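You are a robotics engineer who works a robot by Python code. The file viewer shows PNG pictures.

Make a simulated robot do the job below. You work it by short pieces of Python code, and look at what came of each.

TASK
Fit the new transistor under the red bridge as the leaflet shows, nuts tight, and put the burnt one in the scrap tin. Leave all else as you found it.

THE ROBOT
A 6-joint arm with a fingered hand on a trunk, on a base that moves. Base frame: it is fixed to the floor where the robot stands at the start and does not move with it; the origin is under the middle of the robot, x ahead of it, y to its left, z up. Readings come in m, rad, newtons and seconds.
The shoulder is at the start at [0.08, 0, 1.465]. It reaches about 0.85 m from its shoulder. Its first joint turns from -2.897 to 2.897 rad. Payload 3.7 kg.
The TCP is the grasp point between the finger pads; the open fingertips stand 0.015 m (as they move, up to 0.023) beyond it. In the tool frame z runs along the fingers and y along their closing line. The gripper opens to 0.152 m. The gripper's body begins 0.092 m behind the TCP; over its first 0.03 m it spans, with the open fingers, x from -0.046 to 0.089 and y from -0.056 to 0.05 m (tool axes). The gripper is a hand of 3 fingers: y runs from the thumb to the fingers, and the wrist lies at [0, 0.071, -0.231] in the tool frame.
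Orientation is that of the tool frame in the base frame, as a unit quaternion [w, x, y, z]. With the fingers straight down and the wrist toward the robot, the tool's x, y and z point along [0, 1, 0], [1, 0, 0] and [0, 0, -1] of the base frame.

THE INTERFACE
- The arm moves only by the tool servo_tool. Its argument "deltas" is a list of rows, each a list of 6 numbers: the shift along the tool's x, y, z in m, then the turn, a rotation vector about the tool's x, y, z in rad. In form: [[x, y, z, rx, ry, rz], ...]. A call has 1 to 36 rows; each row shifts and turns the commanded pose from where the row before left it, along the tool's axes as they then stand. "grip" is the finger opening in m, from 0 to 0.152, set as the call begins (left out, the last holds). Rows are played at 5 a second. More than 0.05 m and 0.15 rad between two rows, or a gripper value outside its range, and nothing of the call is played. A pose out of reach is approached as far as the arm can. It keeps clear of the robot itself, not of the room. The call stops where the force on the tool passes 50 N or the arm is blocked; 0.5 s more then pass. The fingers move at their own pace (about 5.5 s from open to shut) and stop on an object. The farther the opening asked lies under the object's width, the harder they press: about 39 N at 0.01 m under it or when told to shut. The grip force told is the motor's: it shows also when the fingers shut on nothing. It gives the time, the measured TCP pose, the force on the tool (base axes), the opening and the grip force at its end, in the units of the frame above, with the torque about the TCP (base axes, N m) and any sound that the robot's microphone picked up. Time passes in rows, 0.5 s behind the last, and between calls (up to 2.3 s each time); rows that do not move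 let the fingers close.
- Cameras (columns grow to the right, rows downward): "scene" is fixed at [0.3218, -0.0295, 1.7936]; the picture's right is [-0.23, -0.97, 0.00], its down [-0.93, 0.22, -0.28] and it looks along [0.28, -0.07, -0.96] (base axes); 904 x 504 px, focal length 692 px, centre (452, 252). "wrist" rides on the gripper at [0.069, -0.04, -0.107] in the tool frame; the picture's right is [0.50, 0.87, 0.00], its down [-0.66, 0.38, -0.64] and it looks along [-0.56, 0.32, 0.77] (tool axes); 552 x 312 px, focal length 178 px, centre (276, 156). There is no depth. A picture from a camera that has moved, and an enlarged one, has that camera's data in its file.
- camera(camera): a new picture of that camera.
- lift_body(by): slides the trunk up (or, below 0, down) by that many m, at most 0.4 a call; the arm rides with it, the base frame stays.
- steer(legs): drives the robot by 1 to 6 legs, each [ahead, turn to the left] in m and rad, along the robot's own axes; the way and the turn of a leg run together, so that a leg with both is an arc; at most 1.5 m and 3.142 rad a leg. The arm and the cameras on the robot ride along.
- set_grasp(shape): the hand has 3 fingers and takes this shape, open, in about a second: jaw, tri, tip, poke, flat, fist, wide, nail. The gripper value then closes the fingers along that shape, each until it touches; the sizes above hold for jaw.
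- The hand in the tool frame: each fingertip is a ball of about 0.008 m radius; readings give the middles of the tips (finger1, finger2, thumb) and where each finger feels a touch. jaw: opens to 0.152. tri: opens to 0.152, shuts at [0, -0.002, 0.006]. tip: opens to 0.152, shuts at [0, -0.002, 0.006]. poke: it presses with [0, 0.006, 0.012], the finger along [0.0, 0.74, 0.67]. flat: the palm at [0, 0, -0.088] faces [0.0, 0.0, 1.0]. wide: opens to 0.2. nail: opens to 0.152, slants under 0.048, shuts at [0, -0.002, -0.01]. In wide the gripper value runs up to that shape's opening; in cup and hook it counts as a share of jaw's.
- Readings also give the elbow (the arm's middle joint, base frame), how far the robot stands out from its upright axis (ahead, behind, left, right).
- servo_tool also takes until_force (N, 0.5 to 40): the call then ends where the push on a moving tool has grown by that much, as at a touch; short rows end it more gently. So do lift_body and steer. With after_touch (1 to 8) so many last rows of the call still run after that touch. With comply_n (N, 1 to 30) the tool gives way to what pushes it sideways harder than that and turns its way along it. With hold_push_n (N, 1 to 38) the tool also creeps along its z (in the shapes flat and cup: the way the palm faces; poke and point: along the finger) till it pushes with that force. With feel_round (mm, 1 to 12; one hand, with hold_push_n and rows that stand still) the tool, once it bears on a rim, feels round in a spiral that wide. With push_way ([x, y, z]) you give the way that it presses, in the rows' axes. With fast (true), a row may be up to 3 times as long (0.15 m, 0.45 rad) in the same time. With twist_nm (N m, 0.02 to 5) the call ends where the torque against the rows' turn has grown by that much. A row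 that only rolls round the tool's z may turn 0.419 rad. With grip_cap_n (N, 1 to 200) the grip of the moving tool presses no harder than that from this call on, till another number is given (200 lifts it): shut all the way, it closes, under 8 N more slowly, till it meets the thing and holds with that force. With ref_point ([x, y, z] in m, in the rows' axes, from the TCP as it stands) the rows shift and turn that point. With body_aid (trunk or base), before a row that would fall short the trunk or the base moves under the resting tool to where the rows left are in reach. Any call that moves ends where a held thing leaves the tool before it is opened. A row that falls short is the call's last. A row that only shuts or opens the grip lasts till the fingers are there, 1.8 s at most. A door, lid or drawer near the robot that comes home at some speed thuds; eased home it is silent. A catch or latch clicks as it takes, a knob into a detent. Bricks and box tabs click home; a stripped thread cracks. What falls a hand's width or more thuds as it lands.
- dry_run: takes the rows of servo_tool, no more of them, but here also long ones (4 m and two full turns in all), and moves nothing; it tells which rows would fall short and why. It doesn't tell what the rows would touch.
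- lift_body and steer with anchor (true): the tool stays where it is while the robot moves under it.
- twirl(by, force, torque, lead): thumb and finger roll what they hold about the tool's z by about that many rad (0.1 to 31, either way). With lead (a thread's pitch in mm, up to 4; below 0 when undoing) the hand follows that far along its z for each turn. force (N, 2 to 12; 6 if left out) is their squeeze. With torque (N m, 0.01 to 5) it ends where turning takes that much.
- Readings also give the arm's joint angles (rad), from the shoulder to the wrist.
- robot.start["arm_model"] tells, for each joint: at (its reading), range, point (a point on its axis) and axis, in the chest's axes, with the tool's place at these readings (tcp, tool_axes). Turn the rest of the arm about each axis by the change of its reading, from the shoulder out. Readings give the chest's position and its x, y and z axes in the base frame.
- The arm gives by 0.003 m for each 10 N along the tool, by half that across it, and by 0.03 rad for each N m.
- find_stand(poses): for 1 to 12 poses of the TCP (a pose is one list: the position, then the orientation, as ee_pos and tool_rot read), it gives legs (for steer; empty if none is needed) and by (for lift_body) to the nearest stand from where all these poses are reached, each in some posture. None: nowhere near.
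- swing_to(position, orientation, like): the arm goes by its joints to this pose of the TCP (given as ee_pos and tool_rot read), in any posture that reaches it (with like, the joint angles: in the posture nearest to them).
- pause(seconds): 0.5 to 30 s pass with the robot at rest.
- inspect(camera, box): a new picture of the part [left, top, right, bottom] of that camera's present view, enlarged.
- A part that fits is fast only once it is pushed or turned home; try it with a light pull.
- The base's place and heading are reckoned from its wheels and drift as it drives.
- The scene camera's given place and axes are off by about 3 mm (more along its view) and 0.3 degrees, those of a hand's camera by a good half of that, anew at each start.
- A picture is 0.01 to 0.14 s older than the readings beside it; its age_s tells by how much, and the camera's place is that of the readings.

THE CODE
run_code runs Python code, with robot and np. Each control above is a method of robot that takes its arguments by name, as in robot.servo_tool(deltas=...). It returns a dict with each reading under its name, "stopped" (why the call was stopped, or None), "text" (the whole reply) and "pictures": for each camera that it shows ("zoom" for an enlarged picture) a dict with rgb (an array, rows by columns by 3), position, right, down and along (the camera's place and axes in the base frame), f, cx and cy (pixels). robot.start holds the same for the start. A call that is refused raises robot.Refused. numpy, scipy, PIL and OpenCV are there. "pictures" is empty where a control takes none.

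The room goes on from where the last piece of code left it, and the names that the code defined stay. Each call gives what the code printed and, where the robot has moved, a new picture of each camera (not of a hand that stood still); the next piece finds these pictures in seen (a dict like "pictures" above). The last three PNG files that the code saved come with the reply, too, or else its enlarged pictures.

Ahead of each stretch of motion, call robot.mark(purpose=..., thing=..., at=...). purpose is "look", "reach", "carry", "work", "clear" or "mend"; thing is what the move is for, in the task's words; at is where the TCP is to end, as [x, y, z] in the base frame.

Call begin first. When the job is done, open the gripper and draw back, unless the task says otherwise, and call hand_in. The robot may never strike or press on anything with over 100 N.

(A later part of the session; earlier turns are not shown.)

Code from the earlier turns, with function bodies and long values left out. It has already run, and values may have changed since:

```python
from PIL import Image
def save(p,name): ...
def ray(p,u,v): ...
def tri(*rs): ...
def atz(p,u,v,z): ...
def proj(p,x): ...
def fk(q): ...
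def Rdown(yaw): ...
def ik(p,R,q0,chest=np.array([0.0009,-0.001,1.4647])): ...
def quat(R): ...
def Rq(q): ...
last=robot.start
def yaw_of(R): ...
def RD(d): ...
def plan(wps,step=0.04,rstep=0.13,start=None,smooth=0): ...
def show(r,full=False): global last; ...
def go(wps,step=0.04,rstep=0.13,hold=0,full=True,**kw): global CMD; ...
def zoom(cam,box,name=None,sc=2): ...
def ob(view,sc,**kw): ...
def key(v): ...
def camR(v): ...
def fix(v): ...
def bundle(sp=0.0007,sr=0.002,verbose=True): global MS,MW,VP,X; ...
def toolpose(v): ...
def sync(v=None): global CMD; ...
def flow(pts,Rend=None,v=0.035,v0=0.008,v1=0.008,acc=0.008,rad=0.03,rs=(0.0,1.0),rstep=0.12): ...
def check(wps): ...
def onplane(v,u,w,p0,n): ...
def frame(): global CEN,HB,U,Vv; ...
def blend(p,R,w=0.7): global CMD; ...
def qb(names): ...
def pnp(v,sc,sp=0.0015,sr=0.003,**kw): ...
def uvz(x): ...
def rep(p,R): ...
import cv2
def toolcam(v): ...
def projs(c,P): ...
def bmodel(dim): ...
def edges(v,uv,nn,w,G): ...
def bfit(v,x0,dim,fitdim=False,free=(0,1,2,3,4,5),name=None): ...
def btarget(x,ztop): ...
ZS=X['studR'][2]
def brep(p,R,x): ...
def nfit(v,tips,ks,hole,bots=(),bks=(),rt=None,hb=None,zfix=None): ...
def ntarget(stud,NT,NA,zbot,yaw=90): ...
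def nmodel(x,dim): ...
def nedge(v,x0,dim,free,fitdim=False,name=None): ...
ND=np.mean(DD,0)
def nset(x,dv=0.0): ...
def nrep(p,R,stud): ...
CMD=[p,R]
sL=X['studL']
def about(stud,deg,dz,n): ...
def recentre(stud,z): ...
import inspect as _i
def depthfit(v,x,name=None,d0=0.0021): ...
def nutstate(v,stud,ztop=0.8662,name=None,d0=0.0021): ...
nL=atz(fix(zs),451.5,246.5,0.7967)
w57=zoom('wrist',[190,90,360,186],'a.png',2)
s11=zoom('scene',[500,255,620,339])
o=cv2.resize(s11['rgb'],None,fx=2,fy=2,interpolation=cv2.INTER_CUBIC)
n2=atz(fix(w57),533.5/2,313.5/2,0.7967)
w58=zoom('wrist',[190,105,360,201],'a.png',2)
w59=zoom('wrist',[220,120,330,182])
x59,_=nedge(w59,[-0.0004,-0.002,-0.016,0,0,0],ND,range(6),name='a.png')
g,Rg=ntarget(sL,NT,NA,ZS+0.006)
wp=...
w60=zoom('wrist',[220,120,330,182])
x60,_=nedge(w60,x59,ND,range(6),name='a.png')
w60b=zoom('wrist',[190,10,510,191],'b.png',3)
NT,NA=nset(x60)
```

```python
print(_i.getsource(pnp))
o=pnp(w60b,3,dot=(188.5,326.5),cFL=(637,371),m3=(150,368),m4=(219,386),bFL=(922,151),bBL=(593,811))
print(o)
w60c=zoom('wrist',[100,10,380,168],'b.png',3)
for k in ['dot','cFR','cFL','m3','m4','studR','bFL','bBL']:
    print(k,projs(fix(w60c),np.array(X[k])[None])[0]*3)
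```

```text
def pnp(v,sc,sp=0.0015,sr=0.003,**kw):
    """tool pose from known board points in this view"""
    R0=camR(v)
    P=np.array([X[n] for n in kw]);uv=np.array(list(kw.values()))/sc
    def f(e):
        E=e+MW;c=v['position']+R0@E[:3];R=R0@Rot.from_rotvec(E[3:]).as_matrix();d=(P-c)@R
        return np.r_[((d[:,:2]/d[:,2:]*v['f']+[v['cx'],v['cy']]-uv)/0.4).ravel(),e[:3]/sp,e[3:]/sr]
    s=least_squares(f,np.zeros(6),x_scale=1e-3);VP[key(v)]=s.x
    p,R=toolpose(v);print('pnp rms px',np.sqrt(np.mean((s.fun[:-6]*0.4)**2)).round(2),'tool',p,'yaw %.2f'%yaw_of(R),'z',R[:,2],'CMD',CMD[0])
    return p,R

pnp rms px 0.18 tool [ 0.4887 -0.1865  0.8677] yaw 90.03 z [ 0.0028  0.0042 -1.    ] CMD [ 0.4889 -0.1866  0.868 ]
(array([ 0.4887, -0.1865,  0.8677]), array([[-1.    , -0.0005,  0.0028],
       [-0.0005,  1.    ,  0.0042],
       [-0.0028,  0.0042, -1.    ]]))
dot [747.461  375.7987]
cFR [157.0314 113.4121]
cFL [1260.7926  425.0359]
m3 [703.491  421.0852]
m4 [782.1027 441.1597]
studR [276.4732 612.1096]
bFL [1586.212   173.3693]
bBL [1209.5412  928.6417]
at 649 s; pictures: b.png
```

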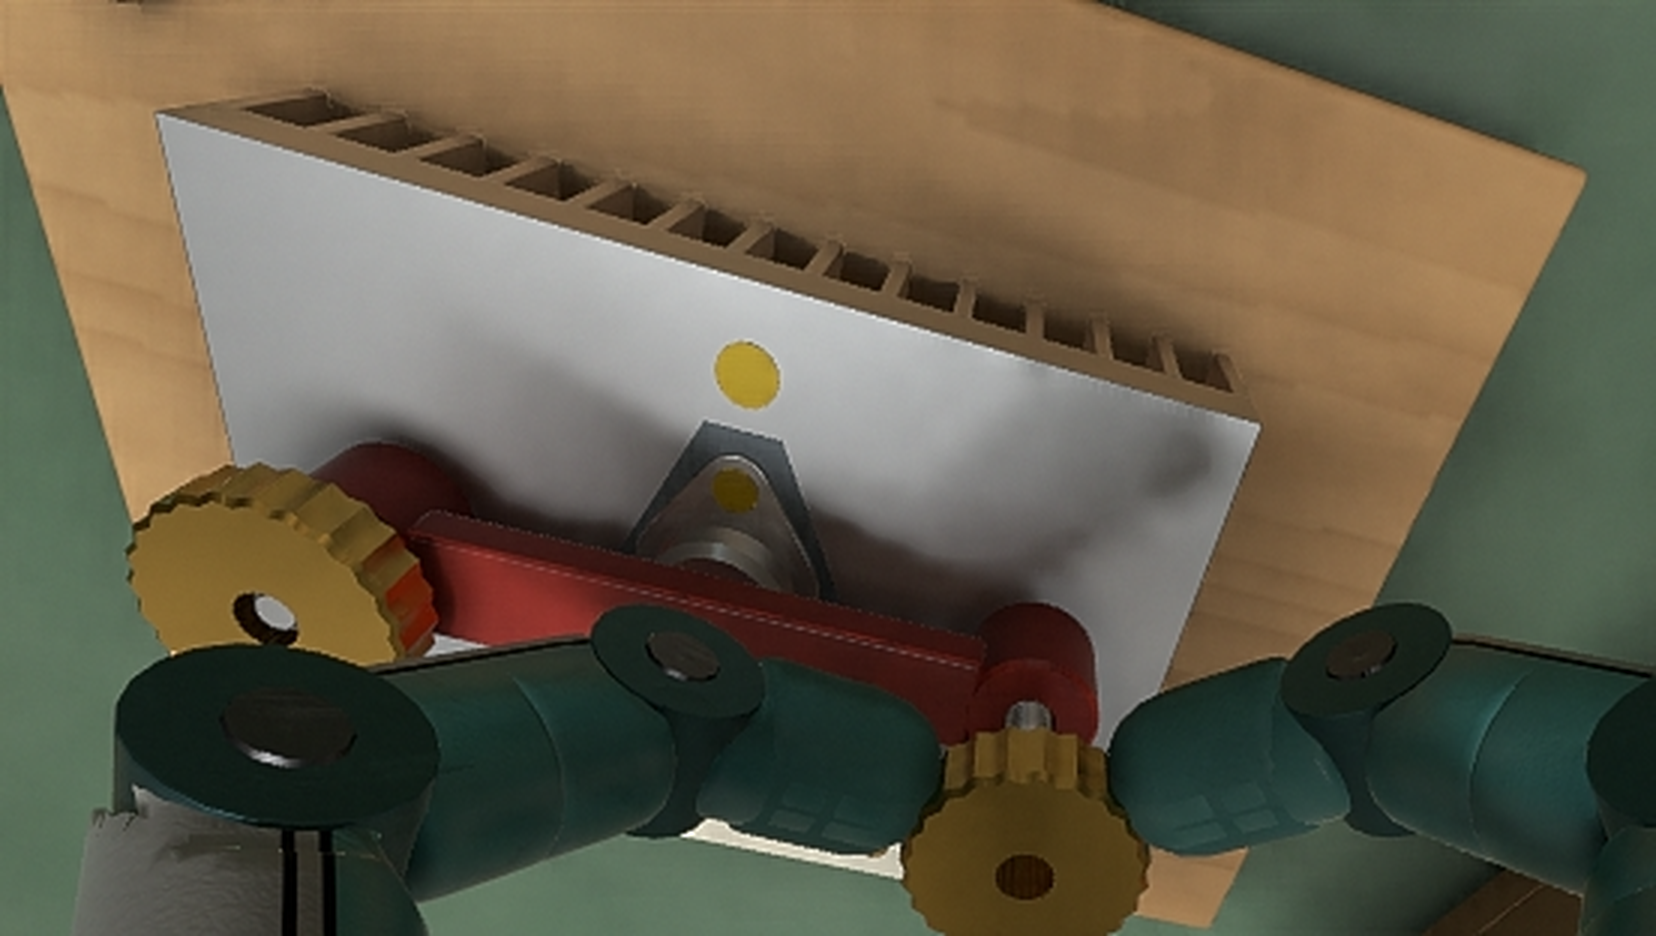

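```python
nrep(*toolpose(w60b),sL)
p=CMD[0].copy()
robot.mark(purpose='carry',thing='left nut',at=[float(p[0]),float(p[1]),0.852])
r=go([((p[0]-0.0001,p[1]-0.0001,0.864),None,0.002),((p[0]-0.0001,p[1]-0.0001,0.849),None,0.0012)],until_force=2.5)
w61=zoom('wrist',[220,120,330,182]);print(toolpose(w61)[0])
x61,_=nedge(w61,x60,ND,range(6),name='a.png')
```

```text
hub bottom - stud tip mm [0.34 0.17 5.14] axis [ 0.008   0.0067 -0.9999]
t: 652.6
ee_pos: [0.4881, -0.188, 0.8499]
tool_rot: [0.001, -0.001, 1.0, 0.002]
wrist_force: [0.2, -0.2, 0.5]
ft_torque: [-0.01, -0.02, 0.01]
width: 0.0248
finger_force: 5.6
shape: nail
fingertips: [[0.0182, 0.0102, -0.0111], [-0.0161, 0.0105, -0.0116], [0.0, -0.0198, -0.0109]]
touch: [[0.0117, 0.0079, -0.0109], [-0.0116, 0.0061, -0.0113], [0.0015, -0.0139, -0.0098]]
joint angles: [0.281, 0.403, 0.0, 1.518, -0.665, -1.667, -2.007]
elbow: [0.2414, -0.0461, 1.0272]
joints allow a turn about the tool's z of: [0.698, -0.873]
trunk travel left (down, up): [-0.686, 0.154]
robot x, y, heading: [0.0006, -0.003, -0.0]
stands out: [0.558, 0.268, 0.304, 0.304]
chest position: [-0.0005, 0.0004, 1.3258]
chest axes: [[1.0, 0.0, 0.0001], [0.0, 1.0, 0.0], [-0.0001, 0.0, 1.0]]
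stopped in row 14: the force on the tool changed by as much as was asked; the commanded pose now lies on the row's line, as far along as the tool got
>> t 652.6 pos [ 0.4881 -0.188   0.8499] yaw 90.11 z [ 0.002  0.004 -1.   ] cmd-meas mm [ 0.6689  1.3434 -0.9   ] F [0.2, -0.2, 0.5] w 0.0248 ff 5.6 stop stopped in row 14: the force on the tool changed by as much as was asked; the commanded pose now lies on the row's line, as far along as the tool got
[ 0.4883 -0.1868  0.8514]
rms 1.01 UVz [ -0.27    -0.8494 -16.0992] deg [-1.2081  0.2212  8.6595] dim [14.1743  0.6988  9.6539]
at 653 s; pictures: scene, wrist, a.png
```

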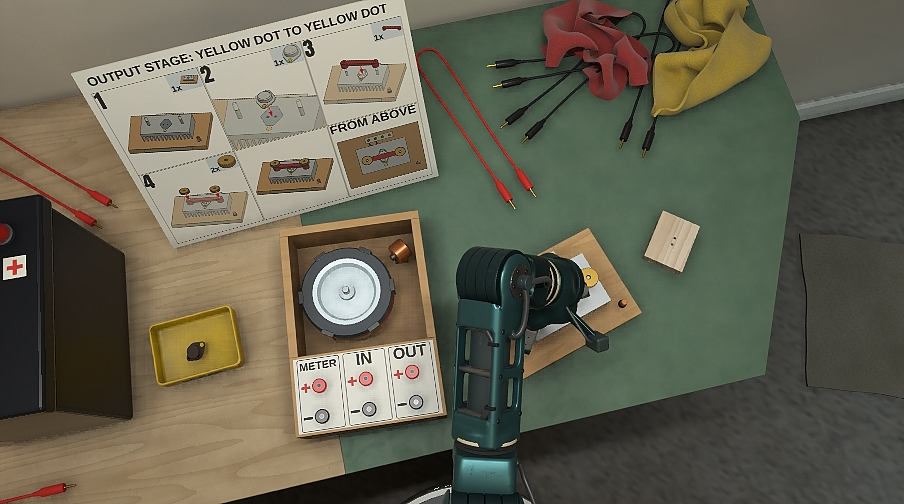

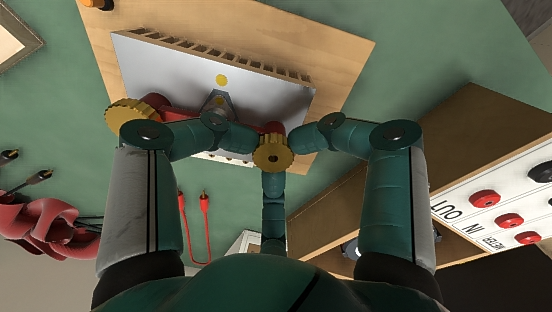

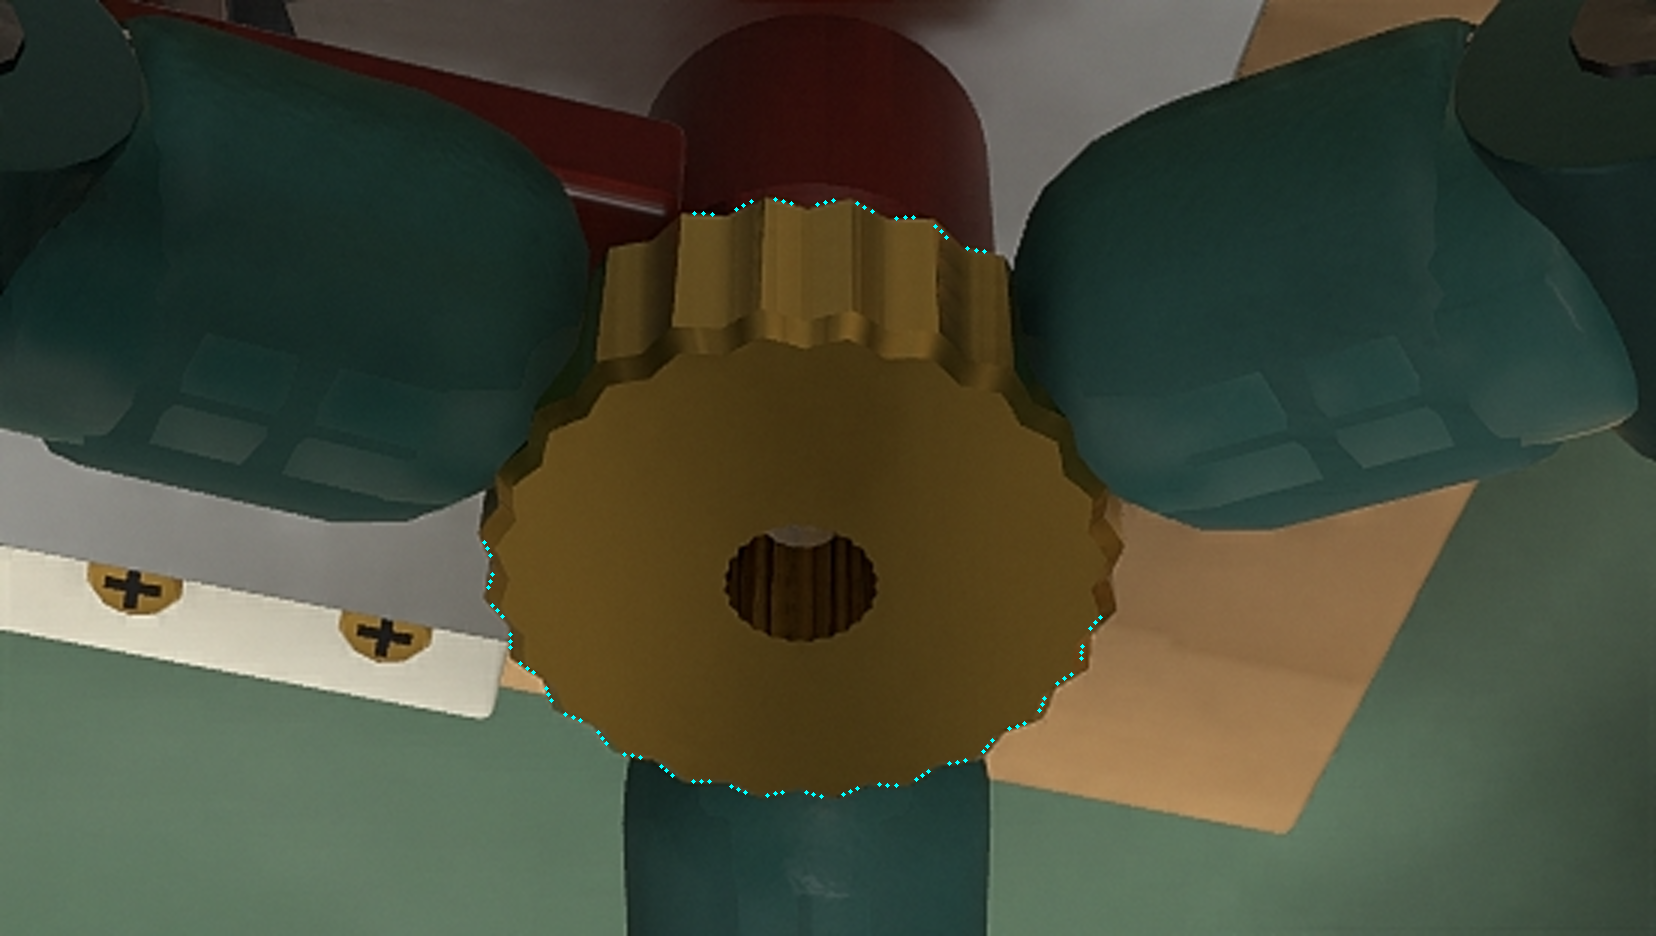

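```python
robot.mark(purpose='work',thing='left nut',at=[float(sL[0]),float(sL[1]),0.851])
r=go(about(sL,-40,-0.0008,6),rstep=0.14,full=False)
print(r['text'])
r=go([],hold=2,grip=0.034,full=False) if False else None
```

```text
>> t 654.4 pos [ 0.4884 -0.1877  0.8506] yaw 49.87 z [ 0.0005 -0.0044 -1.    ] cmd-meas mm [-0.44   -0.1694 -0.7613] F [-0.1, -0.5, 3.6] w 0.0256 ff 7.8 stop None
t: 654.4
ee_pos: [0.4884, -0.1877, 0.8506]
tool_rot: [0.001, 0.343, 0.939, -0.002]
wrist_force: [-0.1, -0.5, 3.6]
ft_torque: [-0.02, 0.02, 0.03]
width: 0.0256
finger_force: 7.8
shape: nail
fingertips: [[0.017, 0.0102, -0.0102], [-0.0152, 0.01, -0.011], [0.0, -0.0198, -0.0109]]
touch: [[0.0123, 0.008, -0.0116], [-0.0118, 0.0063, -0.0112], [0.0014, -0.0144, -0.0112]]
joint angles: [0.286, 0.553, 0.0, 1.253, -0.712, -2.014, -1.403]
elbow: [0.2815, -0.0594, 1.0544]
joints allow a turn about the tool's z of: [0.0, -1.571]
trunk travel left (down, up): [-0.686, 0.154]
robot x, y, heading: [0.0006, -0.003, -0.0]
stands out: [0.591, 0.268, 0.304, 0.304]
chest position: [-0.0005, 0.0003, 1.3258]
chest axes: [[1.0, 0.0001, 0.0001], [-0.0001, 1.0, 0.0001], [-0.0001, -0.0001, 1.0]]
at 654 s; pictures: scene, wrist
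```

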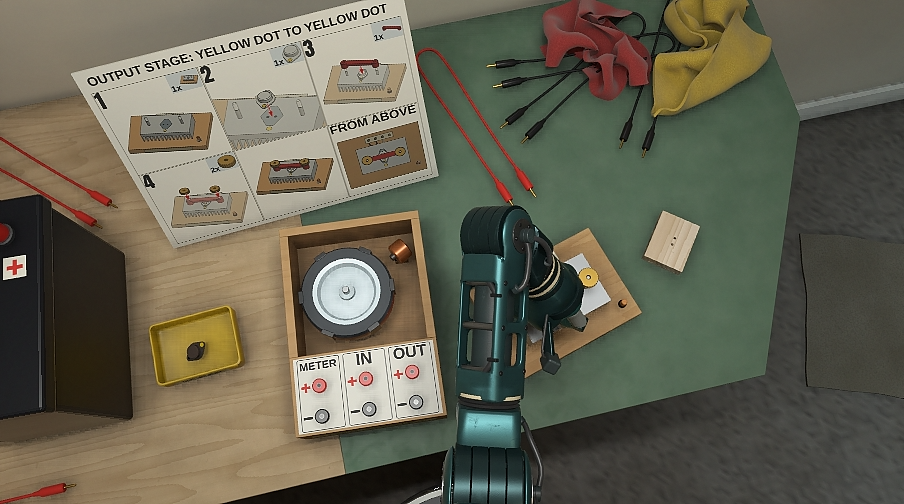

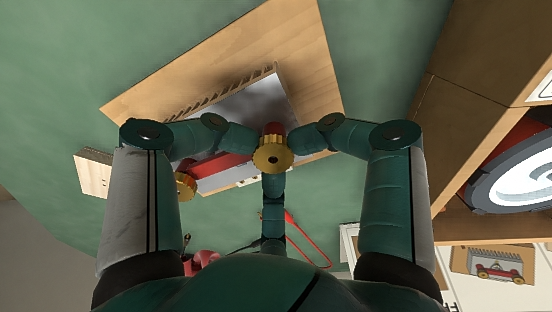

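```python
robot.mark(purpose='work',thing='left nut',at=[float(sL[0]),float(sL[1]),0.852])
r=go([],hold=1,grip=0.034,full=False)
r=go([((sL[0],sL[1],0.855),90)],rstep=0.145,full=False)
w62=zoom('wrist',[190,105,360,201],'a.png',2)
r=robot.twirl(by=7.33,force=6,lead=1.0,torque=0.15);show(r,True)
w63=zoom('wrist',[190,105,360,201],'b.png',2)
try: nutstate(w63,sL,ztop=0.868,d0=0.004,name='c.png')
except Exception as e: print(e)
```

```text
>> t 655.6 pos [ 0.4869 -0.1885  0.8487] yaw 50.01 z [ 0.0031 -0.0032 -1.    ] cmd-meas mm [1.06   0.6306 1.1387] F [-0.6, 0.5, 0.1] w 0.0324 ff 0.2 stop None
>> t 657.1 pos [ 0.4876 -0.1872  0.8532] yaw 89.89 z [-0.004 -0.008 -1.   ] cmd-meas mm [-0.1629 -0.0839  1.8   ] F [0.1, -0.1, 0.5] w 0.0337 ff 0.0 stop None
t: 716.2
ee_pos: [0.4871, -0.1885, 0.8499]
tool_rot: [0.009, 0.097, 0.995, -0.002]
wrist_force: [-0.4, -0.7, -0.3]
mean force: [0.17, -0.1, -0.54]
ft_torque: [-0.03, 0.02, 0.0]
width: 0.0331
finger_force: 0.0
shape: nail
fingertips: [[0.0206, 0.012, -0.0099], [-0.0225, 0.0117, -0.0094], [0.0003, -0.0246, -0.0105]]
joint angles: [0.274, 0.429, 0.0, 1.471, -0.71, -1.756, -1.833]
elbow: [0.2475, -0.0474, 1.0262]
trunk travel left (down, up): [-0.685, 0.155]
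robot x, y, heading: [0.0006, -0.003, -0.0]
stands out: [0.565, 0.268, 0.304, 0.304]
chest position: [-0.0004, 0.0003, 1.3258]
chest axes: [[1.0, 0.0, 0.0], [0.0, 1.0, 0.0001], [0.0, -0.0001, 1.0]]
fingers rolled: 6.109
strokes: 11
>> t 716.2 pos [ 0.4871 -0.1885  0.8499] yaw 78.86 z [ 0.0175 -0.0057 -0.9998] cmd-meas mm [0.3371 1.2161 5.1   ] F [-0.4, -0.7, -0.3] w 0.0331 ff 0.0 stop None
rms 0.42 UVz [ -0.3501  -0.8587 -16.6339] deg [ 1.0729  0.6082 -4.3306] dim [14.1743  0.6988  9.6539]
  world phase (clockwise +) 6.75
  depth fit rms 0.25 off,rh,rs,d mm [-0.028 -0.103  3.315  1.89   3.746]  d at fixed radii 3.892
at 716 s; pictures: scene, wrist, a.png, b.png, c.png
```

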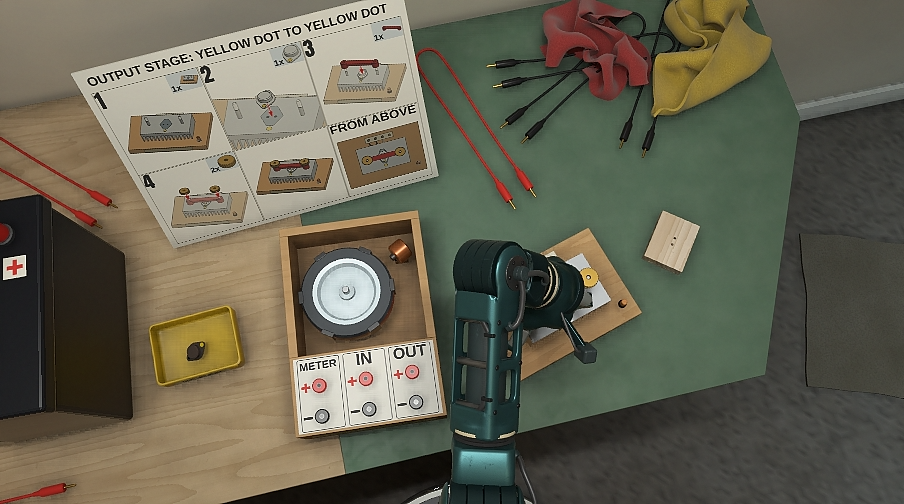

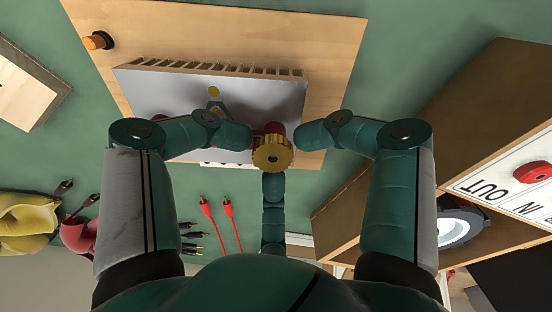

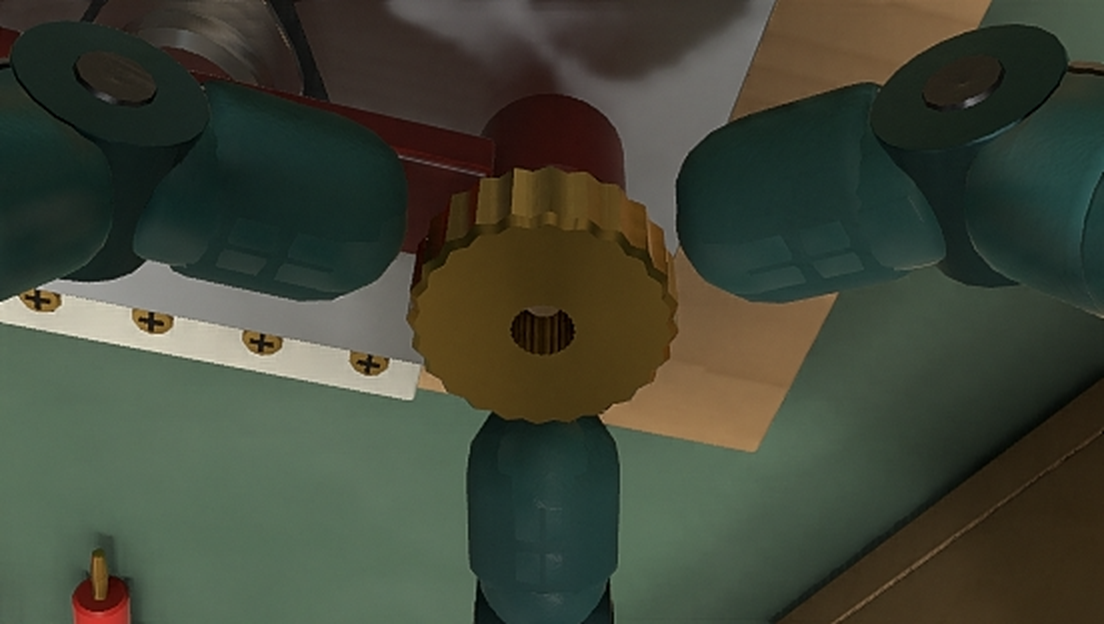

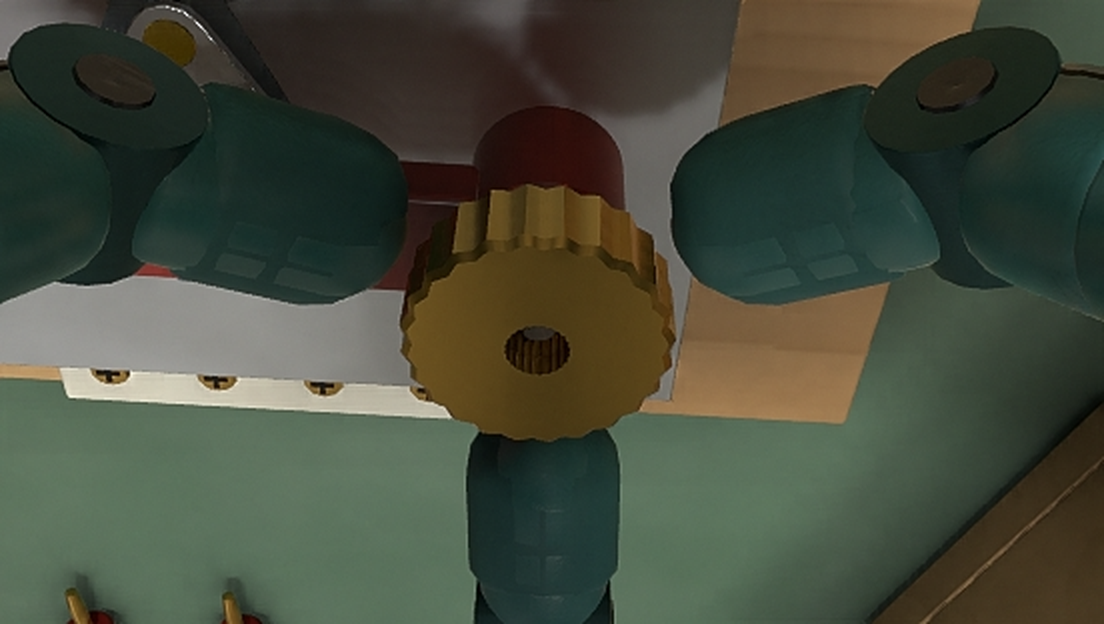

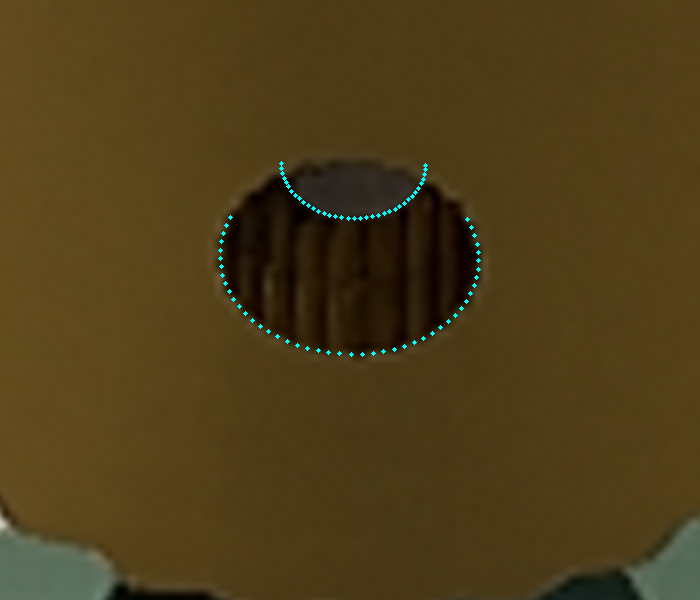

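```python
am=robot.start['arm_model']
print([j['range'] for j in am['joints']] if 'joints' in am else am)
ch=np.array(last['chest position'])
for dz in (0,-0.04,-0.08,0.04):
    print('trunk',dz)
    q=np.array(last['joint angles'])
    for y in (80,60,50,40,30,60,90,105,120,135,150):
        q,e=ik(np.array([sL[0],sL[1],0.852]),RD(y),q,ch+[0,0,dz]);print('  ',y,q.round(2),round(e,4))
```

```text
{'at': [1.05802, 0.45431, 0.0, 1.25472, -0.66427, -2.00189, -1.25315], 'range': [[-2.86234, 2.86234], [-1.15192, 2.16421], [0.0, 0.0], [0.03491, 2.56563], [-2.86234, 2.86234], [-2.00713, 0.95993], [-3.00197, 3.00197]], 'point': [[0.08, 0.0002, 0.0983], [0.08, 0.0002, 0.0001], [0.1021, -0.039, -0.0919], [0.169, -0.1578, -0.2912], [0.212, -0.2343, -0.3144], [0.2985, -0.3879, -0.2899], [0.2535, -0.3879, -0.3435]], 'axis': [[0.0, -0.0001, -1.0], [-0.8714, -0.4906, 0.0001], [0.0, 0.0, 0.0], [-0.8714, -0.4906, 0.0001], [0.486, -0.863, 0.1378], [-0.7277, -0.3122, 0.6107], [-0.6428, -0.0001, -0.7661]], 'slides': [False, False, False, False, False, False, False], 'tcp': [0.2278, -0.3879, -0.5204], 'tool_axes': [[0.0, 1.0, -0.0002], [1.0, 0.0, 0.0], [0.0, -0.0002, -1.0]]}
trunk 0
   80 [ 0.27  0.44  0.    1.46 -0.71 -1.76 -1.86] 0.0
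   60 [ 0.28  0.52  0.    1.32 -0.73 -1.93 -1.56] 0.0
   50 [ 0.29  0.56  0.    1.24 -0.71 -2.01 -1.41] 0.0024
   40 [ 0.31  0.63  0.    1.06 -0.65 -2.01 -1.22] 0.0204
   30 [ 0.32  0.75  0.    0.8  -0.57 -2.01 -0.99] 0.0317
   60 [ 0.28  0.52  0.    1.32 -0.73 -1.93 -1.56] 0.0
   90 [ 0.28  0.4   0.    1.52 -0.67 -1.67 -2.  ] 0.0
   105 [ 0.3   0.35  0.    1.6  -0.58 -1.54 -2.23] 0.0
   120 [ 0.33  0.31  0.    1.66 -0.44 -1.43 -2.48] 0.0
   135 [ 0.37  0.29  0.    1.7  -0.27 -1.34 -2.75] 0.0
   150 [ 0.4   0.27  0.    1.72 -0.1  -1.3  -3.  ] 0.008
trunk -0.04
   80 [ 0.27  0.47  0.    1.56 -0.73 -1.86 -1.95] 0.0
   60 [ 0.28  0.54  0.    1.41 -0.76 -2.01 -1.66] 0.0066
   50 [ 0.3   0.6   0.    1.26 -0.73 -2.01 -1.48] 0.0286
   40 [ 0.32  0.71  0.    1.   -0.67 -2.01 -1.26] 0.0468
   30 [ 0.32  0.93  0.    0.56 -0.56 -2.01 -0.97] 0.0538
   60 [ 0.28  0.54  0.    1.41 -0.76 -2.01 -1.66] 0.0066
   90 [ 0.28  0.44  0.    1.62 -0.68 -1.77 -2.09] 0.0
   105 [ 0.3   0.39  0.    1.7  -0.58 -1.65 -2.31] 0.0
   120 [ 0.33  0.35  0.    1.76 -0.44 -1.55 -2.54] 0.0
   135 [ 0.37  0.33  0.    1.8  -0.27 -1.48 -2.79] 0.0
   150 [ 0.39  0.31  0.    1.82 -0.11 -1.44 -3.  ] 0.0114
trunk -0.08
   80 [ 0.27  0.52  0.    1.64 -0.76 -1.95 -2.04] 0.0
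   60 [ 0.29  0.58  0.    1.45 -0.79 -2.01 -1.73] 0.0309
   50 [ 0.31  0.64  0.    1.28 -0.76 -2.01 -1.55] 0.0535
   40 [ 0.32  0.9   0.    0.74 -0.66 -2.01 -1.24] 0.0704
   30 [ 0.32  1.13  0.    0.28 -0.55 -2.01 -0.93] 0.0682
   60 [ 0.27  1.23  0.    0.03 -0.68 -1.66 -1.25] 0.0902
   90 [ 0.27  1.22  0.    0.03 -0.71 -1.39 -1.67] 0.1185
   105 [ 0.28  1.22  0.    0.03 -0.67 -1.24 -1.91] 0.1322
   120 [ 0.31  1.22  0.    0.03 -0.56 -1.09 -2.19] 0.144
   135 [ 0.36  1.23  0.    0.03 -0.37 -0.96 -2.55] 0.1527
   150 [ 0.41  1.23  0.    0.03 -0.11 -0.89 -2.98] 0.1571
trunk 0.04
   80 [ 0.27  0.43  0.    1.33 -0.7  -1.65 -1.76] 0.0
   60 [ 0.28  0.51  0.    1.19 -0.7  -1.82 -1.46] 0.0
   50 [ 0.29  0.55  0.    1.11 -0.67 -1.9  -1.31] 0.0
   40 [ 0.3   0.59  0.    1.03 -0.63 -1.97 -1.15] 0.0
   30 [ 0.32  0.65  0.    0.91 -0.56 -2.01 -0.97] 0.005
   60 [ 0.28  0.51  0.    1.19 -0.7  -1.82 -1.46] 0.0
   90 [ 0.28  0.39  0.    1.39 -0.67 -1.56 -1.92] 0.0
   105 [ 0.3   0.33  0.    1.48 -0.58 -1.42 -2.16] 0.0
   120 [ 0.33  0.29  0.    1.54 -0.46 -1.3  -2.42] 0.0
   135 [ 0.37  0.26  0.    1.58 -0.28 -1.21 -2.71] 0.0
   150 [ 0.4   0.25  0.    1.6  -0.1  -1.16 -3.  ] 0.0048
at 716 s; pictures: none, as the robot has not moved
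```

```python
robot.mark(purpose='work',thing='left nut',at=[float(sL[0]),float(sL[1]),0.851])
sync();go([((sL[0],sL[1],0.8545),100)],full=False)
r=robot.twirl(by=7.33,force=6,lead=1.0,torque=0.15);show(r,True)
w64=zoom('wrist',[190,105,360,201],'b.png',2)
try: nutstate(w64,sL,ztop=0.867,d0=0.0029,name='c.png')
except Exception as e: print(e)
```

```text
>> t 717.2 pos [ 0.4875 -0.1864  0.8527] yaw 99.87 z [-0.0055 -0.0065 -1.    ] cmd-meas mm [-0.0629 -0.8839  1.8   ] F [0.5, 0.7, 0.1] w 0.0335 ff 0.0 stop None
t: 776.2
ee_pos: [0.4876, -0.1879, 0.85]
tool_rot: [0.008, 0.091, 0.996, -0.003]
wrist_force: [-0.3, -0.2, -0.6]
mean force: [0.24, 0.04, -0.54]
ft_torque: [-0.02, -0.01, 0.03]
width: 0.0334
finger_force: 0.1
shape: nail
fingertips: [[0.022, 0.0134, -0.0097], [-0.0224, 0.013, -0.0083], [-0.0006, -0.0241, -0.0093]]
joint angles: [0.272, 0.428, 0.0, 1.466, -0.709, -1.745, -1.84]
elbow: [0.2452, -0.0481, 1.0285]
trunk travel left (down, up): [-0.686, 0.154]
robot x, y, heading: [0.0006, -0.003, -0.0]
stands out: [0.565, 0.268, 0.304, 0.304]
chest position: [-0.0004, 0.0004, 1.3258]
chest axes: [[1.0, 0.0, 0.0], [0.0, 1.0, 0.0], [0.0, 0.0, 1.0]]
fingers rolled: 6.283
strokes: 11
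>> t 776.2 pos [ 0.4876 -0.1879  0.85  ] yaw 79.56 z [ 0.0154 -0.0074 -0.9999] cmd-meas mm [-0.1629  0.6161  4.5   ] F [-0.3, -0.2, -0.6] w 0.0334 ff 0.1 stop None
rms 0.37 UVz [ -0.337   -0.8015 -17.5307] deg [ 0.7873  0.5575 -2.9784] dim [14.1743  0.6988  9.6539]
  world phase (clockwise +) 7.39
  depth fit rms 0.14 off,rh,rs,d mm [-0.012 -0.134  3.315  1.997  2.932]  d at fixed radii 2.953
at 776 s; pictures: scene, wrist, b.png, c.png
```

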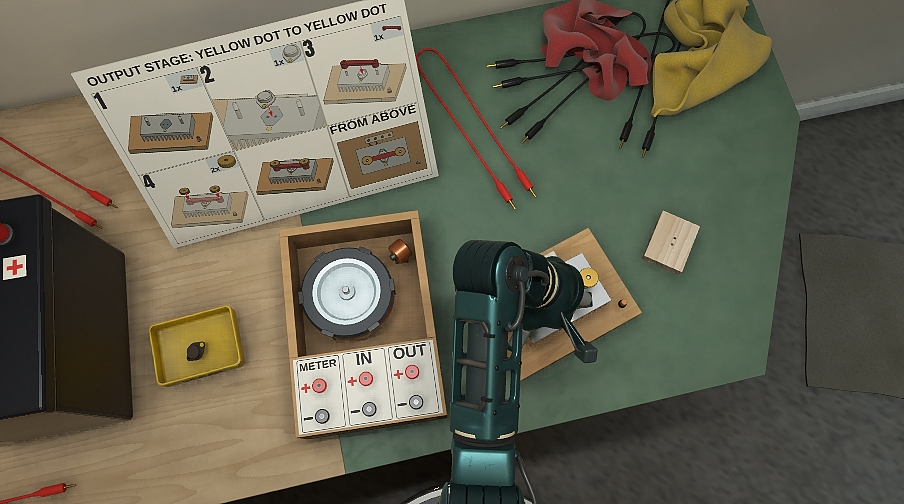

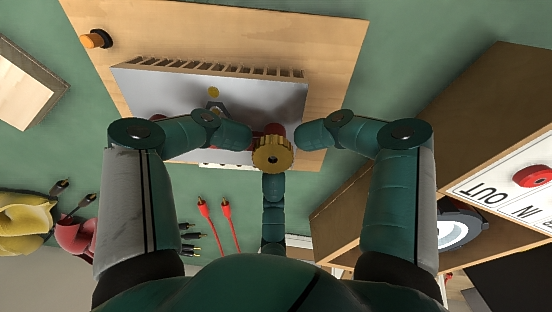

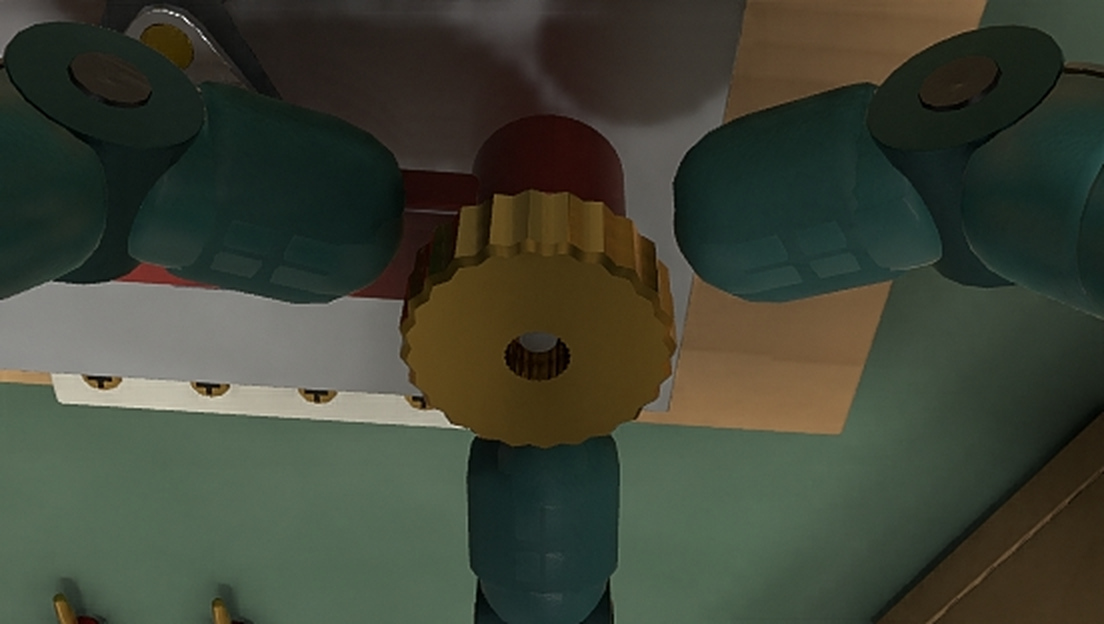

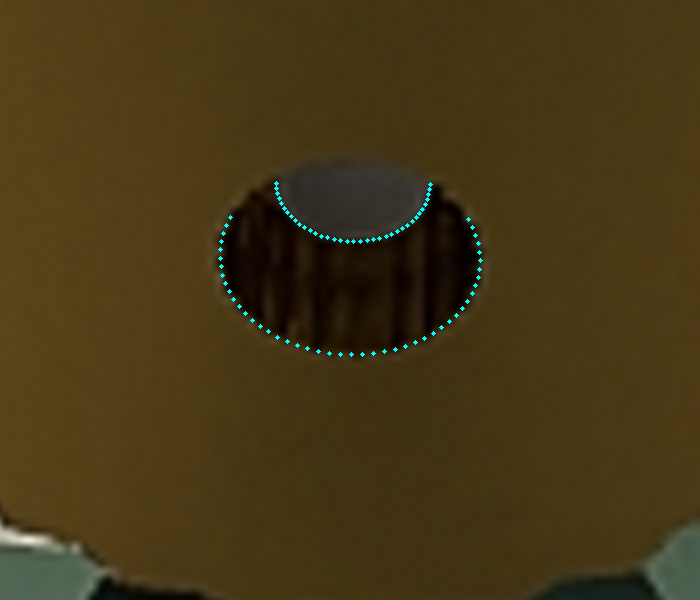

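```python
robot.mark(purpose='work',thing='left nut',at=[float(sL[0]),float(sL[1]),0.851])
sync()
tot=0
for i in range(6):
    zc_=0.8525-0.0002*i
    go([((sL[0],sL[1],zc_),135)],rstep=0.149,full=False)
    go([],hold=1,grip=0.0,grip_cap_n=10,full=False)
    if last['finger_force']<4: go([],hold=2,full=False)
    r=go([((sL[0],sL[1],zc_-0.0002),57)],rstep=0.149,twist_nm=0.17,full=False)
    print('   stroke',i,'torque',r['ft_torque'],[l for l in r['text'].split('\n') if 'sound' in l])
    if r['stopped'] or np.linalg.norm(r['wrist_force'])>12: break
    go([],hold=1,grip=0.034,full=False)
print(r['text'])
w65=zoom('wrist',[190,105,360,201],'b.png',2)
try: nutstate(w65,sL,ztop=0.866,d0=0.002,name='c.png')
except Exception as e: print(e)
```

```text
>> t 778.1 pos [ 0.487  -0.1883  0.8517] yaw 135.03 z [-0.0014 -0.0071 -1.    ] cmd-meas mm [0.4371 1.0161 0.8   ] F [0.3, -0.6, 0.1] w 0.0334 ff 0.1 stop None
>> t 779.4 pos [ 0.4866 -0.1879  0.8512] yaw 134.92 z [-0.0022 -0.0052 -1.    ] cmd-meas mm [0.8371 0.6161 1.3   ] F [-0.3, 0.4, 0.4] w 0.0242 ff 7.1 stop None
>> t 782.0 pos [ 0.4868 -0.1879  0.8491] yaw 56.75 z [-0.0009 -0.0102 -0.9999] cmd-meas mm [0.6371 0.6161 3.2   ] F [0.6, 0.0, 0.0] w 0.0242 ff 7.3 stop None
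   stroke 0 torque [0.0, -0.02, 0.04] []
>> t 783.1 pos [ 0.4868 -0.1882  0.8491] yaw 56.75 z [-0.0017 -0.0058 -1.    ] cmd-meas mm [0.6371 0.9161 3.2   ] F [0.4, 0.7, -0.3] w 0.0324 ff 0.1 stop None
>> t 785.5 pos [ 0.4861 -0.1878  0.8521] yaw 134.82 z [-0.007  -0.0094 -0.9999] cmd-meas mm [1.3371 0.5161 0.2   ] F [0.1, -0.8, -0.3] w 0.0339 ff 0.1 stop None
>> t 786.8 pos [ 0.4855 -0.188   0.8513] yaw 134.77 z [-0.0048 -0.0041 -1.    ] cmd-meas mm [1.9371 0.7161 1.    ] F [0.0, 1.5, -0.5] w 0.0255 ff 7.6 stop None
>> t 789.3 pos [ 0.4882 -0.1878  0.8503] yaw 56.76 z [-0.0042 -0.0071 -1.    ] cmd-meas mm [-0.7629  0.5161  1.8   ] F [0.6, 3.2, 0.1] w 0.0243 ff 10.1 stop None
   stroke 1 torque [0.02, 0.0, 0.04] []
>> t 790.6 pos [ 0.4862 -0.1878  0.8526] yaw 57.01 z [-0.0055 -0.0046 -1.    ] cmd-meas mm [ 1.2371  0.5161 -0.5   ] F [0.2, 0.3, -0.3] w 0.0329 ff 0.0 stop None
>> t 793.0 pos [ 0.4865 -0.1891  0.8514] yaw 135.03 z [-0.0051 -0.0086 -1.    ] cmd-meas mm [0.9371 1.8161 0.7   ] F [0.9, 0.2, -0.4] w 0.0331 ff 0.1 stop None
>> t 794.2 pos [ 0.4861 -0.1889  0.851 ] yaw 134.92 z [-0.004 -0.006 -1.   ] cmd-meas mm [1.3371 1.6161 1.1   ] F [-0.6, 1.0, 0.9] w 0.0246 ff 6.9 stop None
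>> t 796.7 pos [ 0.4861 -0.1863  0.8516] yaw 56.86 z [ 0.0016 -0.0088 -1.    ] cmd-meas mm [ 1.3371 -0.9839  0.3   ] F [1.9, 0.3, -0.4] w 0.0234 ff 6.9 stop None
   stroke 2 torque [-0.01, 0.04, 0.05] []
>> t 797.8 pos [ 0.4859 -0.1866  0.8515] yaw 57.01 z [ 0.0002 -0.0063 -1.    ] cmd-meas mm [ 1.5371 -0.6839  0.4   ] F [-0.4, 0.2, 0.7] w 0.0324 ff 0.2 stop None
>> t 800.2 pos [ 0.4862 -0.1888  0.852 ] yaw 135.03 z [-0.0048 -0.0041 -1.    ] cmd-meas mm [ 1.2371  1.5161 -0.1   ] F [0.0, -0.2, 0.7] w 0.0328 ff 0.0 stop None
>> t 801.2 pos [ 0.4876 -0.1873  0.8518] yaw 134.82 z [-0.0022 -0.0052 -1.    ] cmd-meas mm [-0.1629  0.0161  0.1   ] F [0.2, 0.0, -0.2] w 0.0252 ff 7.0 stop None
>> t 803.7 pos [ 0.4872 -0.1872  0.8514] yaw 56.86 z [-0.0023 -0.0077 -1.    ] cmd-meas mm [ 0.2371 -0.0839  0.3   ] F [0.1, 0.7, 0.2] w 0.0244 ff 6.6 stop None
   stroke 3 torque [0.02, 0.03, 0.06] []
>> t 804.9 pos [ 0.4873 -0.1873  0.8513] yaw 56.86 z [-0.0023 -0.0077 -1.    ] cmd-meas mm [0.1371 0.0161 0.4   ] F [-0.3, -0.3, 0.1] w 0.0333 ff 0.2 stop None
>> t 807.4 pos [ 0.4864 -0.1877  0.8506] yaw 135.03 z [-0.0048 -0.0041 -1.    ] cmd-meas mm [1.0371 0.4161 1.1   ] F [-0.1, -0.2, -0.6] w 0.0336 ff 0.1 stop None
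>> t 808.5 pos [ 0.4861 -0.1871  0.8507] yaw 134.92 z [-0.0029 -0.0034 -1.    ] cmd-meas mm [ 1.3371 -0.1839  1.    ] F [0.1, 0.0, -0.6] w 0.024 ff 10.4 stop None
>> t 811.7 pos [ 0.4859 -0.1869  0.8508] yaw 56.90 z [-0.0055 -0.0046 -1.    ] cmd-meas mm [ 1.5371 -0.3839  0.7   ] F [0.1, 2.0, -0.5] w 0.0234 ff 10.2 stop None
   stroke 4 torque [0.0, -0.01, 0.05] []
>> t 813.3 pos [ 0.4869 -0.1873  0.8517] yaw 56.90 z [-0.0055 -0.0046 -1.    ] cmd-meas mm [ 0.5371  0.0161 -0.2   ] F [-0.3, -1.0, 0.5] w 0.0339 ff 0.0 stop None
>> t 816.2 pos [ 0.4857 -0.1879  0.8524] yaw 134.82 z [ 0.0004 -0.0063 -1.    ] cmd-meas mm [ 1.7371  0.6161 -0.9   ] F [-0.2, 0.5, 0.5] w 0.0339 ff 0.0 stop None
>> t 817.4 pos [ 0.4854 -0.1866  0.8523] yaw 134.82 z [ 0.0004 -0.0063 -1.    ] cmd-meas mm [ 2.0371 -0.6839 -0.8   ] F [-0.3, 0.5, 0.2] w 0.0255 ff 9.6 stop None
>> t 820.5 pos [ 0.4871 -0.1871  0.8519] yaw 62.82 z [ 0.0001 -0.0082 -1.    ] cmd-meas mm [ 0.3371 -0.1839 -0.6   ] F [0.5, 1.1, 0.6] w 0.0244 ff 10.0 stop stopped in row 10: the torque grew by the amount asked; the commanded pose is now the measured one
   stroke 5 torque [-0.02, 0.01, 0.08] []
t: 820.5
ee_pos: [0.4871, -0.1871, 0.8519]
tool_rot: [0.001, 0.235, 0.972, -0.004]
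wrist_force: [0.5, 1.1, 0.6]
ft_torque: [-0.02, 0.01, 0.08]
width: 0.0244
finger_force: 10.0
shape: nail
fingertips: [[0.0165, 0.0084, -0.0107], [-0.0174, 0.0101, -0.0101], [-0.0001, -0.0203, -0.0106]]
touch: [[0.0104, 0.0069, -0.0099], [-0.0111, 0.0069, -0.0093], [-0.0002, -0.0138, -0.0107]]
joint angles: [0.272, 0.501, 0.0, 1.351, -0.74, -1.911, -1.6]
elbow: [0.265, -0.0513, 1.0415]
joints allow a turn about the tool's z of: [0.175, -1.396]
trunk travel left (down, up): [-0.686, 0.154]
robot x, y, heading: [0.0006, -0.003, -0.0]
stands out: [0.575, 0.268, 0.304, 0.304]
chest position: [0.0004, 0.0008, 1.3254]
chest axes: [[1.0, -0.0001, 0.0001], [0.0001, 1.0, -0.0001], [-0.0001, 0.0001, 1.0]]
stopped in row 10: the torque grew by the amount asked; the commanded pose is now the measured one
rms 0.49 UVz [ -0.653   -0.2529 -13.0764] deg [ 0.1575  0.524  -0.5959] dim [14.1743  0.6988  9.6539]
  world phase (clockwise +) 11.68
  depth fit rms 0.13 off,rh,rs,d mm [-0.016 -0.004  3.31   2.051  1.818]  d at fixed radii 1.771
at 821 s; pictures: scene, wrist, b.png, c.png
```

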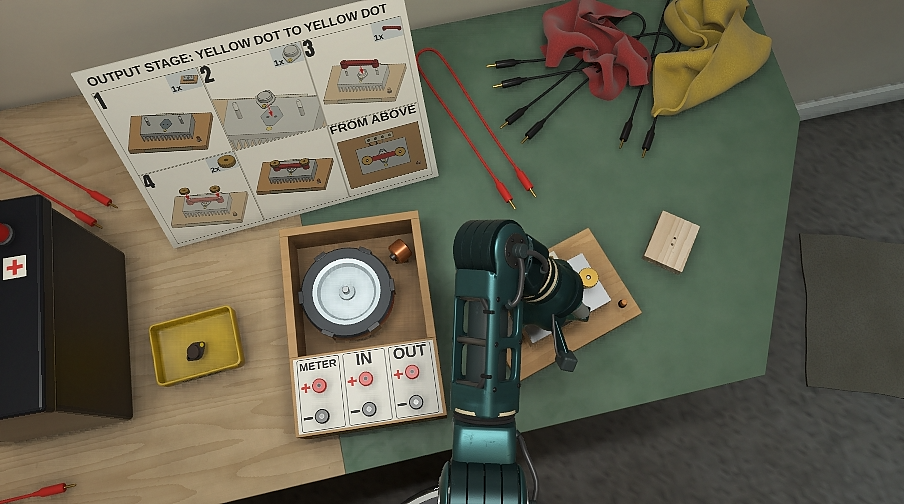

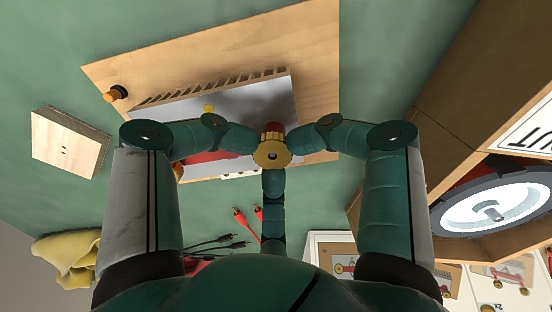

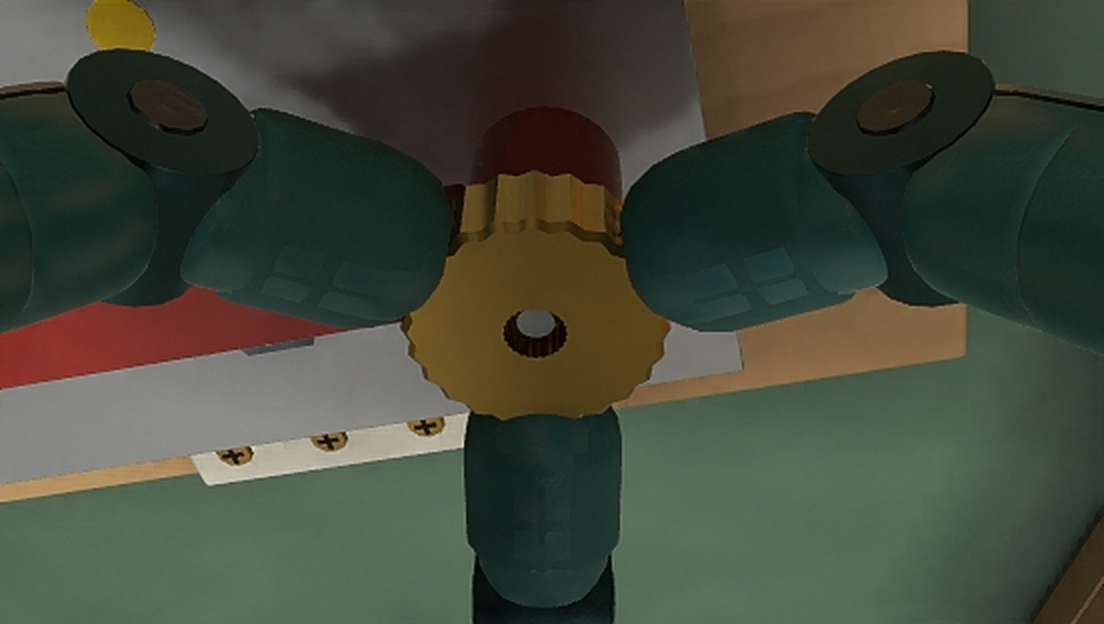

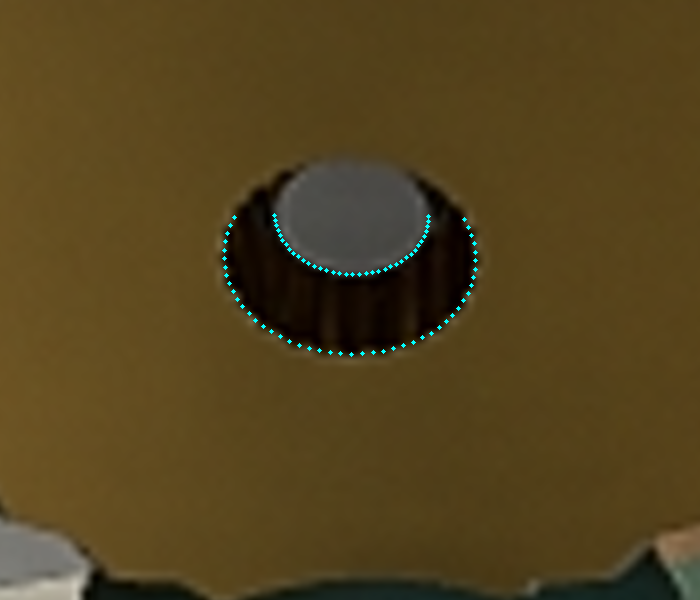

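```python
robot.mark(purpose='work',thing='left nut',at=[float(sL[0]),float(sL[1]),0.851])
go([],hold=1,grip=0.034,full=False)
go([((sL[0],sL[1],0.851),98)],rstep=0.149,full=False)
go([],hold=2,grip=0.0,grip_cap_n=18,full=False);print(last['ft_torque'])
w66=zoom('wrist',[190,105,360,201],'a.png',2);nutstate(w66,sL,ztop=0.866,d0=0.002)
r=go([((sL[0],sL[1],0.851),63)],rstep=0.035,twist_nm=0.28)
w67=zoom('wrist',[190,105,360,201],'b.png',2);nutstate(w67,sL,ztop=0.866,d0=0.002)
```

```text
>> t 821.8 pos [ 0.4869 -0.1872  0.8516] yaw 62.57 z [ 0.0025 -0.0068 -1.    ] cmd-meas mm [0.6328 0.5647 0.7625] F [0.2, 0.6, 1.1] w 0.033 ff 0.0 stop None
>> t 823.2 pos [ 0.4877 -0.1889  0.8502] yaw 97.91 z [-0.0058 -0.0024 -1.    ] cmd-meas mm [-0.2629  1.6161  0.8   ] F [0.6, -0.2, 0.4] w 0.0331 ff 0.1 stop None
>> t 825.2 pos [ 0.4859 -0.1873  0.8489] yaw 97.57 z [-0.006  -0.0004 -1.    ] cmd-meas mm [1.5371 0.0161 2.1   ] F [-2.0, 1.0, -0.5] w 0.023 ff 13.8 stop None
[-0.04, 0.0, -0.01]
rms 0.89 UVz [ -0.1025  -0.1726 -14.3092] deg [ -0.2277  -0.2232 -10.7838] dim [14.1743  0.6988  9.6539]
  world phase (clockwise +) 11.62
  depth fit rms 0.13 off,rh,rs,d mm [0.17  0.085 3.352 2.02  1.744]  d at fixed radii 1.781
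t: 829.6
ee_pos: [0.4883, -0.1885, 0.8484]
tool_rot: [-0.003, 0.128, 0.992, 0.0]
wrist_force: [2.0, -0.7, -0.1]
ft_torque: [-0.01, 0.01, 0.25]
width: 0.0225
finger_force: 17.3
shape: nail
fingertips: [[0.0159, 0.0092, -0.0099], [-0.0169, 0.0099, -0.0111], [0.0004, -0.0189, -0.0112]]
touch: [[0.0103, 0.0067, -0.0102], [-0.0118, 0.0062, -0.0107], [0.0005, -0.0141, -0.011]]
joint angles: [0.272, 0.461, 0.0, 1.415, -0.721, -1.794, -1.785]
elbow: [0.2538, -0.0505, 1.0352]
joints allow a turn about the tool's z of: [0.349, -1.222]
trunk travel left (down, up): [-0.686, 0.154]
robot x, y, heading: [0.0006, -0.003, -0.0]
stands out: [0.563, 0.268, 0.304, 0.304]
chest position: [0.0017, -0.0009, 1.3246]
chest axes: [[1.0, 0.0, -0.0007], [0.0, 1.0, 0.0002], [0.0007, -0.0002, 1.0]]
stopped in row 13: the torque grew by the amount asked; the commanded pose is now the measured one
>> t 829.6 pos [ 0.4883 -0.1885  0.8484] yaw 75.30 z [-0.0059  0.0008 -1.    ] cmd-meas mm [-0.8629  1.2161  2.6   ] F [2.0, -0.7, -0.1] w 0.0225 ff 17.3 stop stopped in row 13: the torque grew by the amount asked; the commanded pose is now the measured one
rms 0.94 UVz [ -0.3795  -6.6931 -21.2771] deg [-0.2128 -0.0167 -8.1235] dim [14.1743  0.6988  9.6539]
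  world phase (clockwise +) 6.53
  depth fit rms 0.54 off,rh,rs,d mm [-0.024  1.441  3.083  1.914  3.182]  d at fixed radii 3.030
at 830 s; pictures: scene, wrist, a.png, b.png
```

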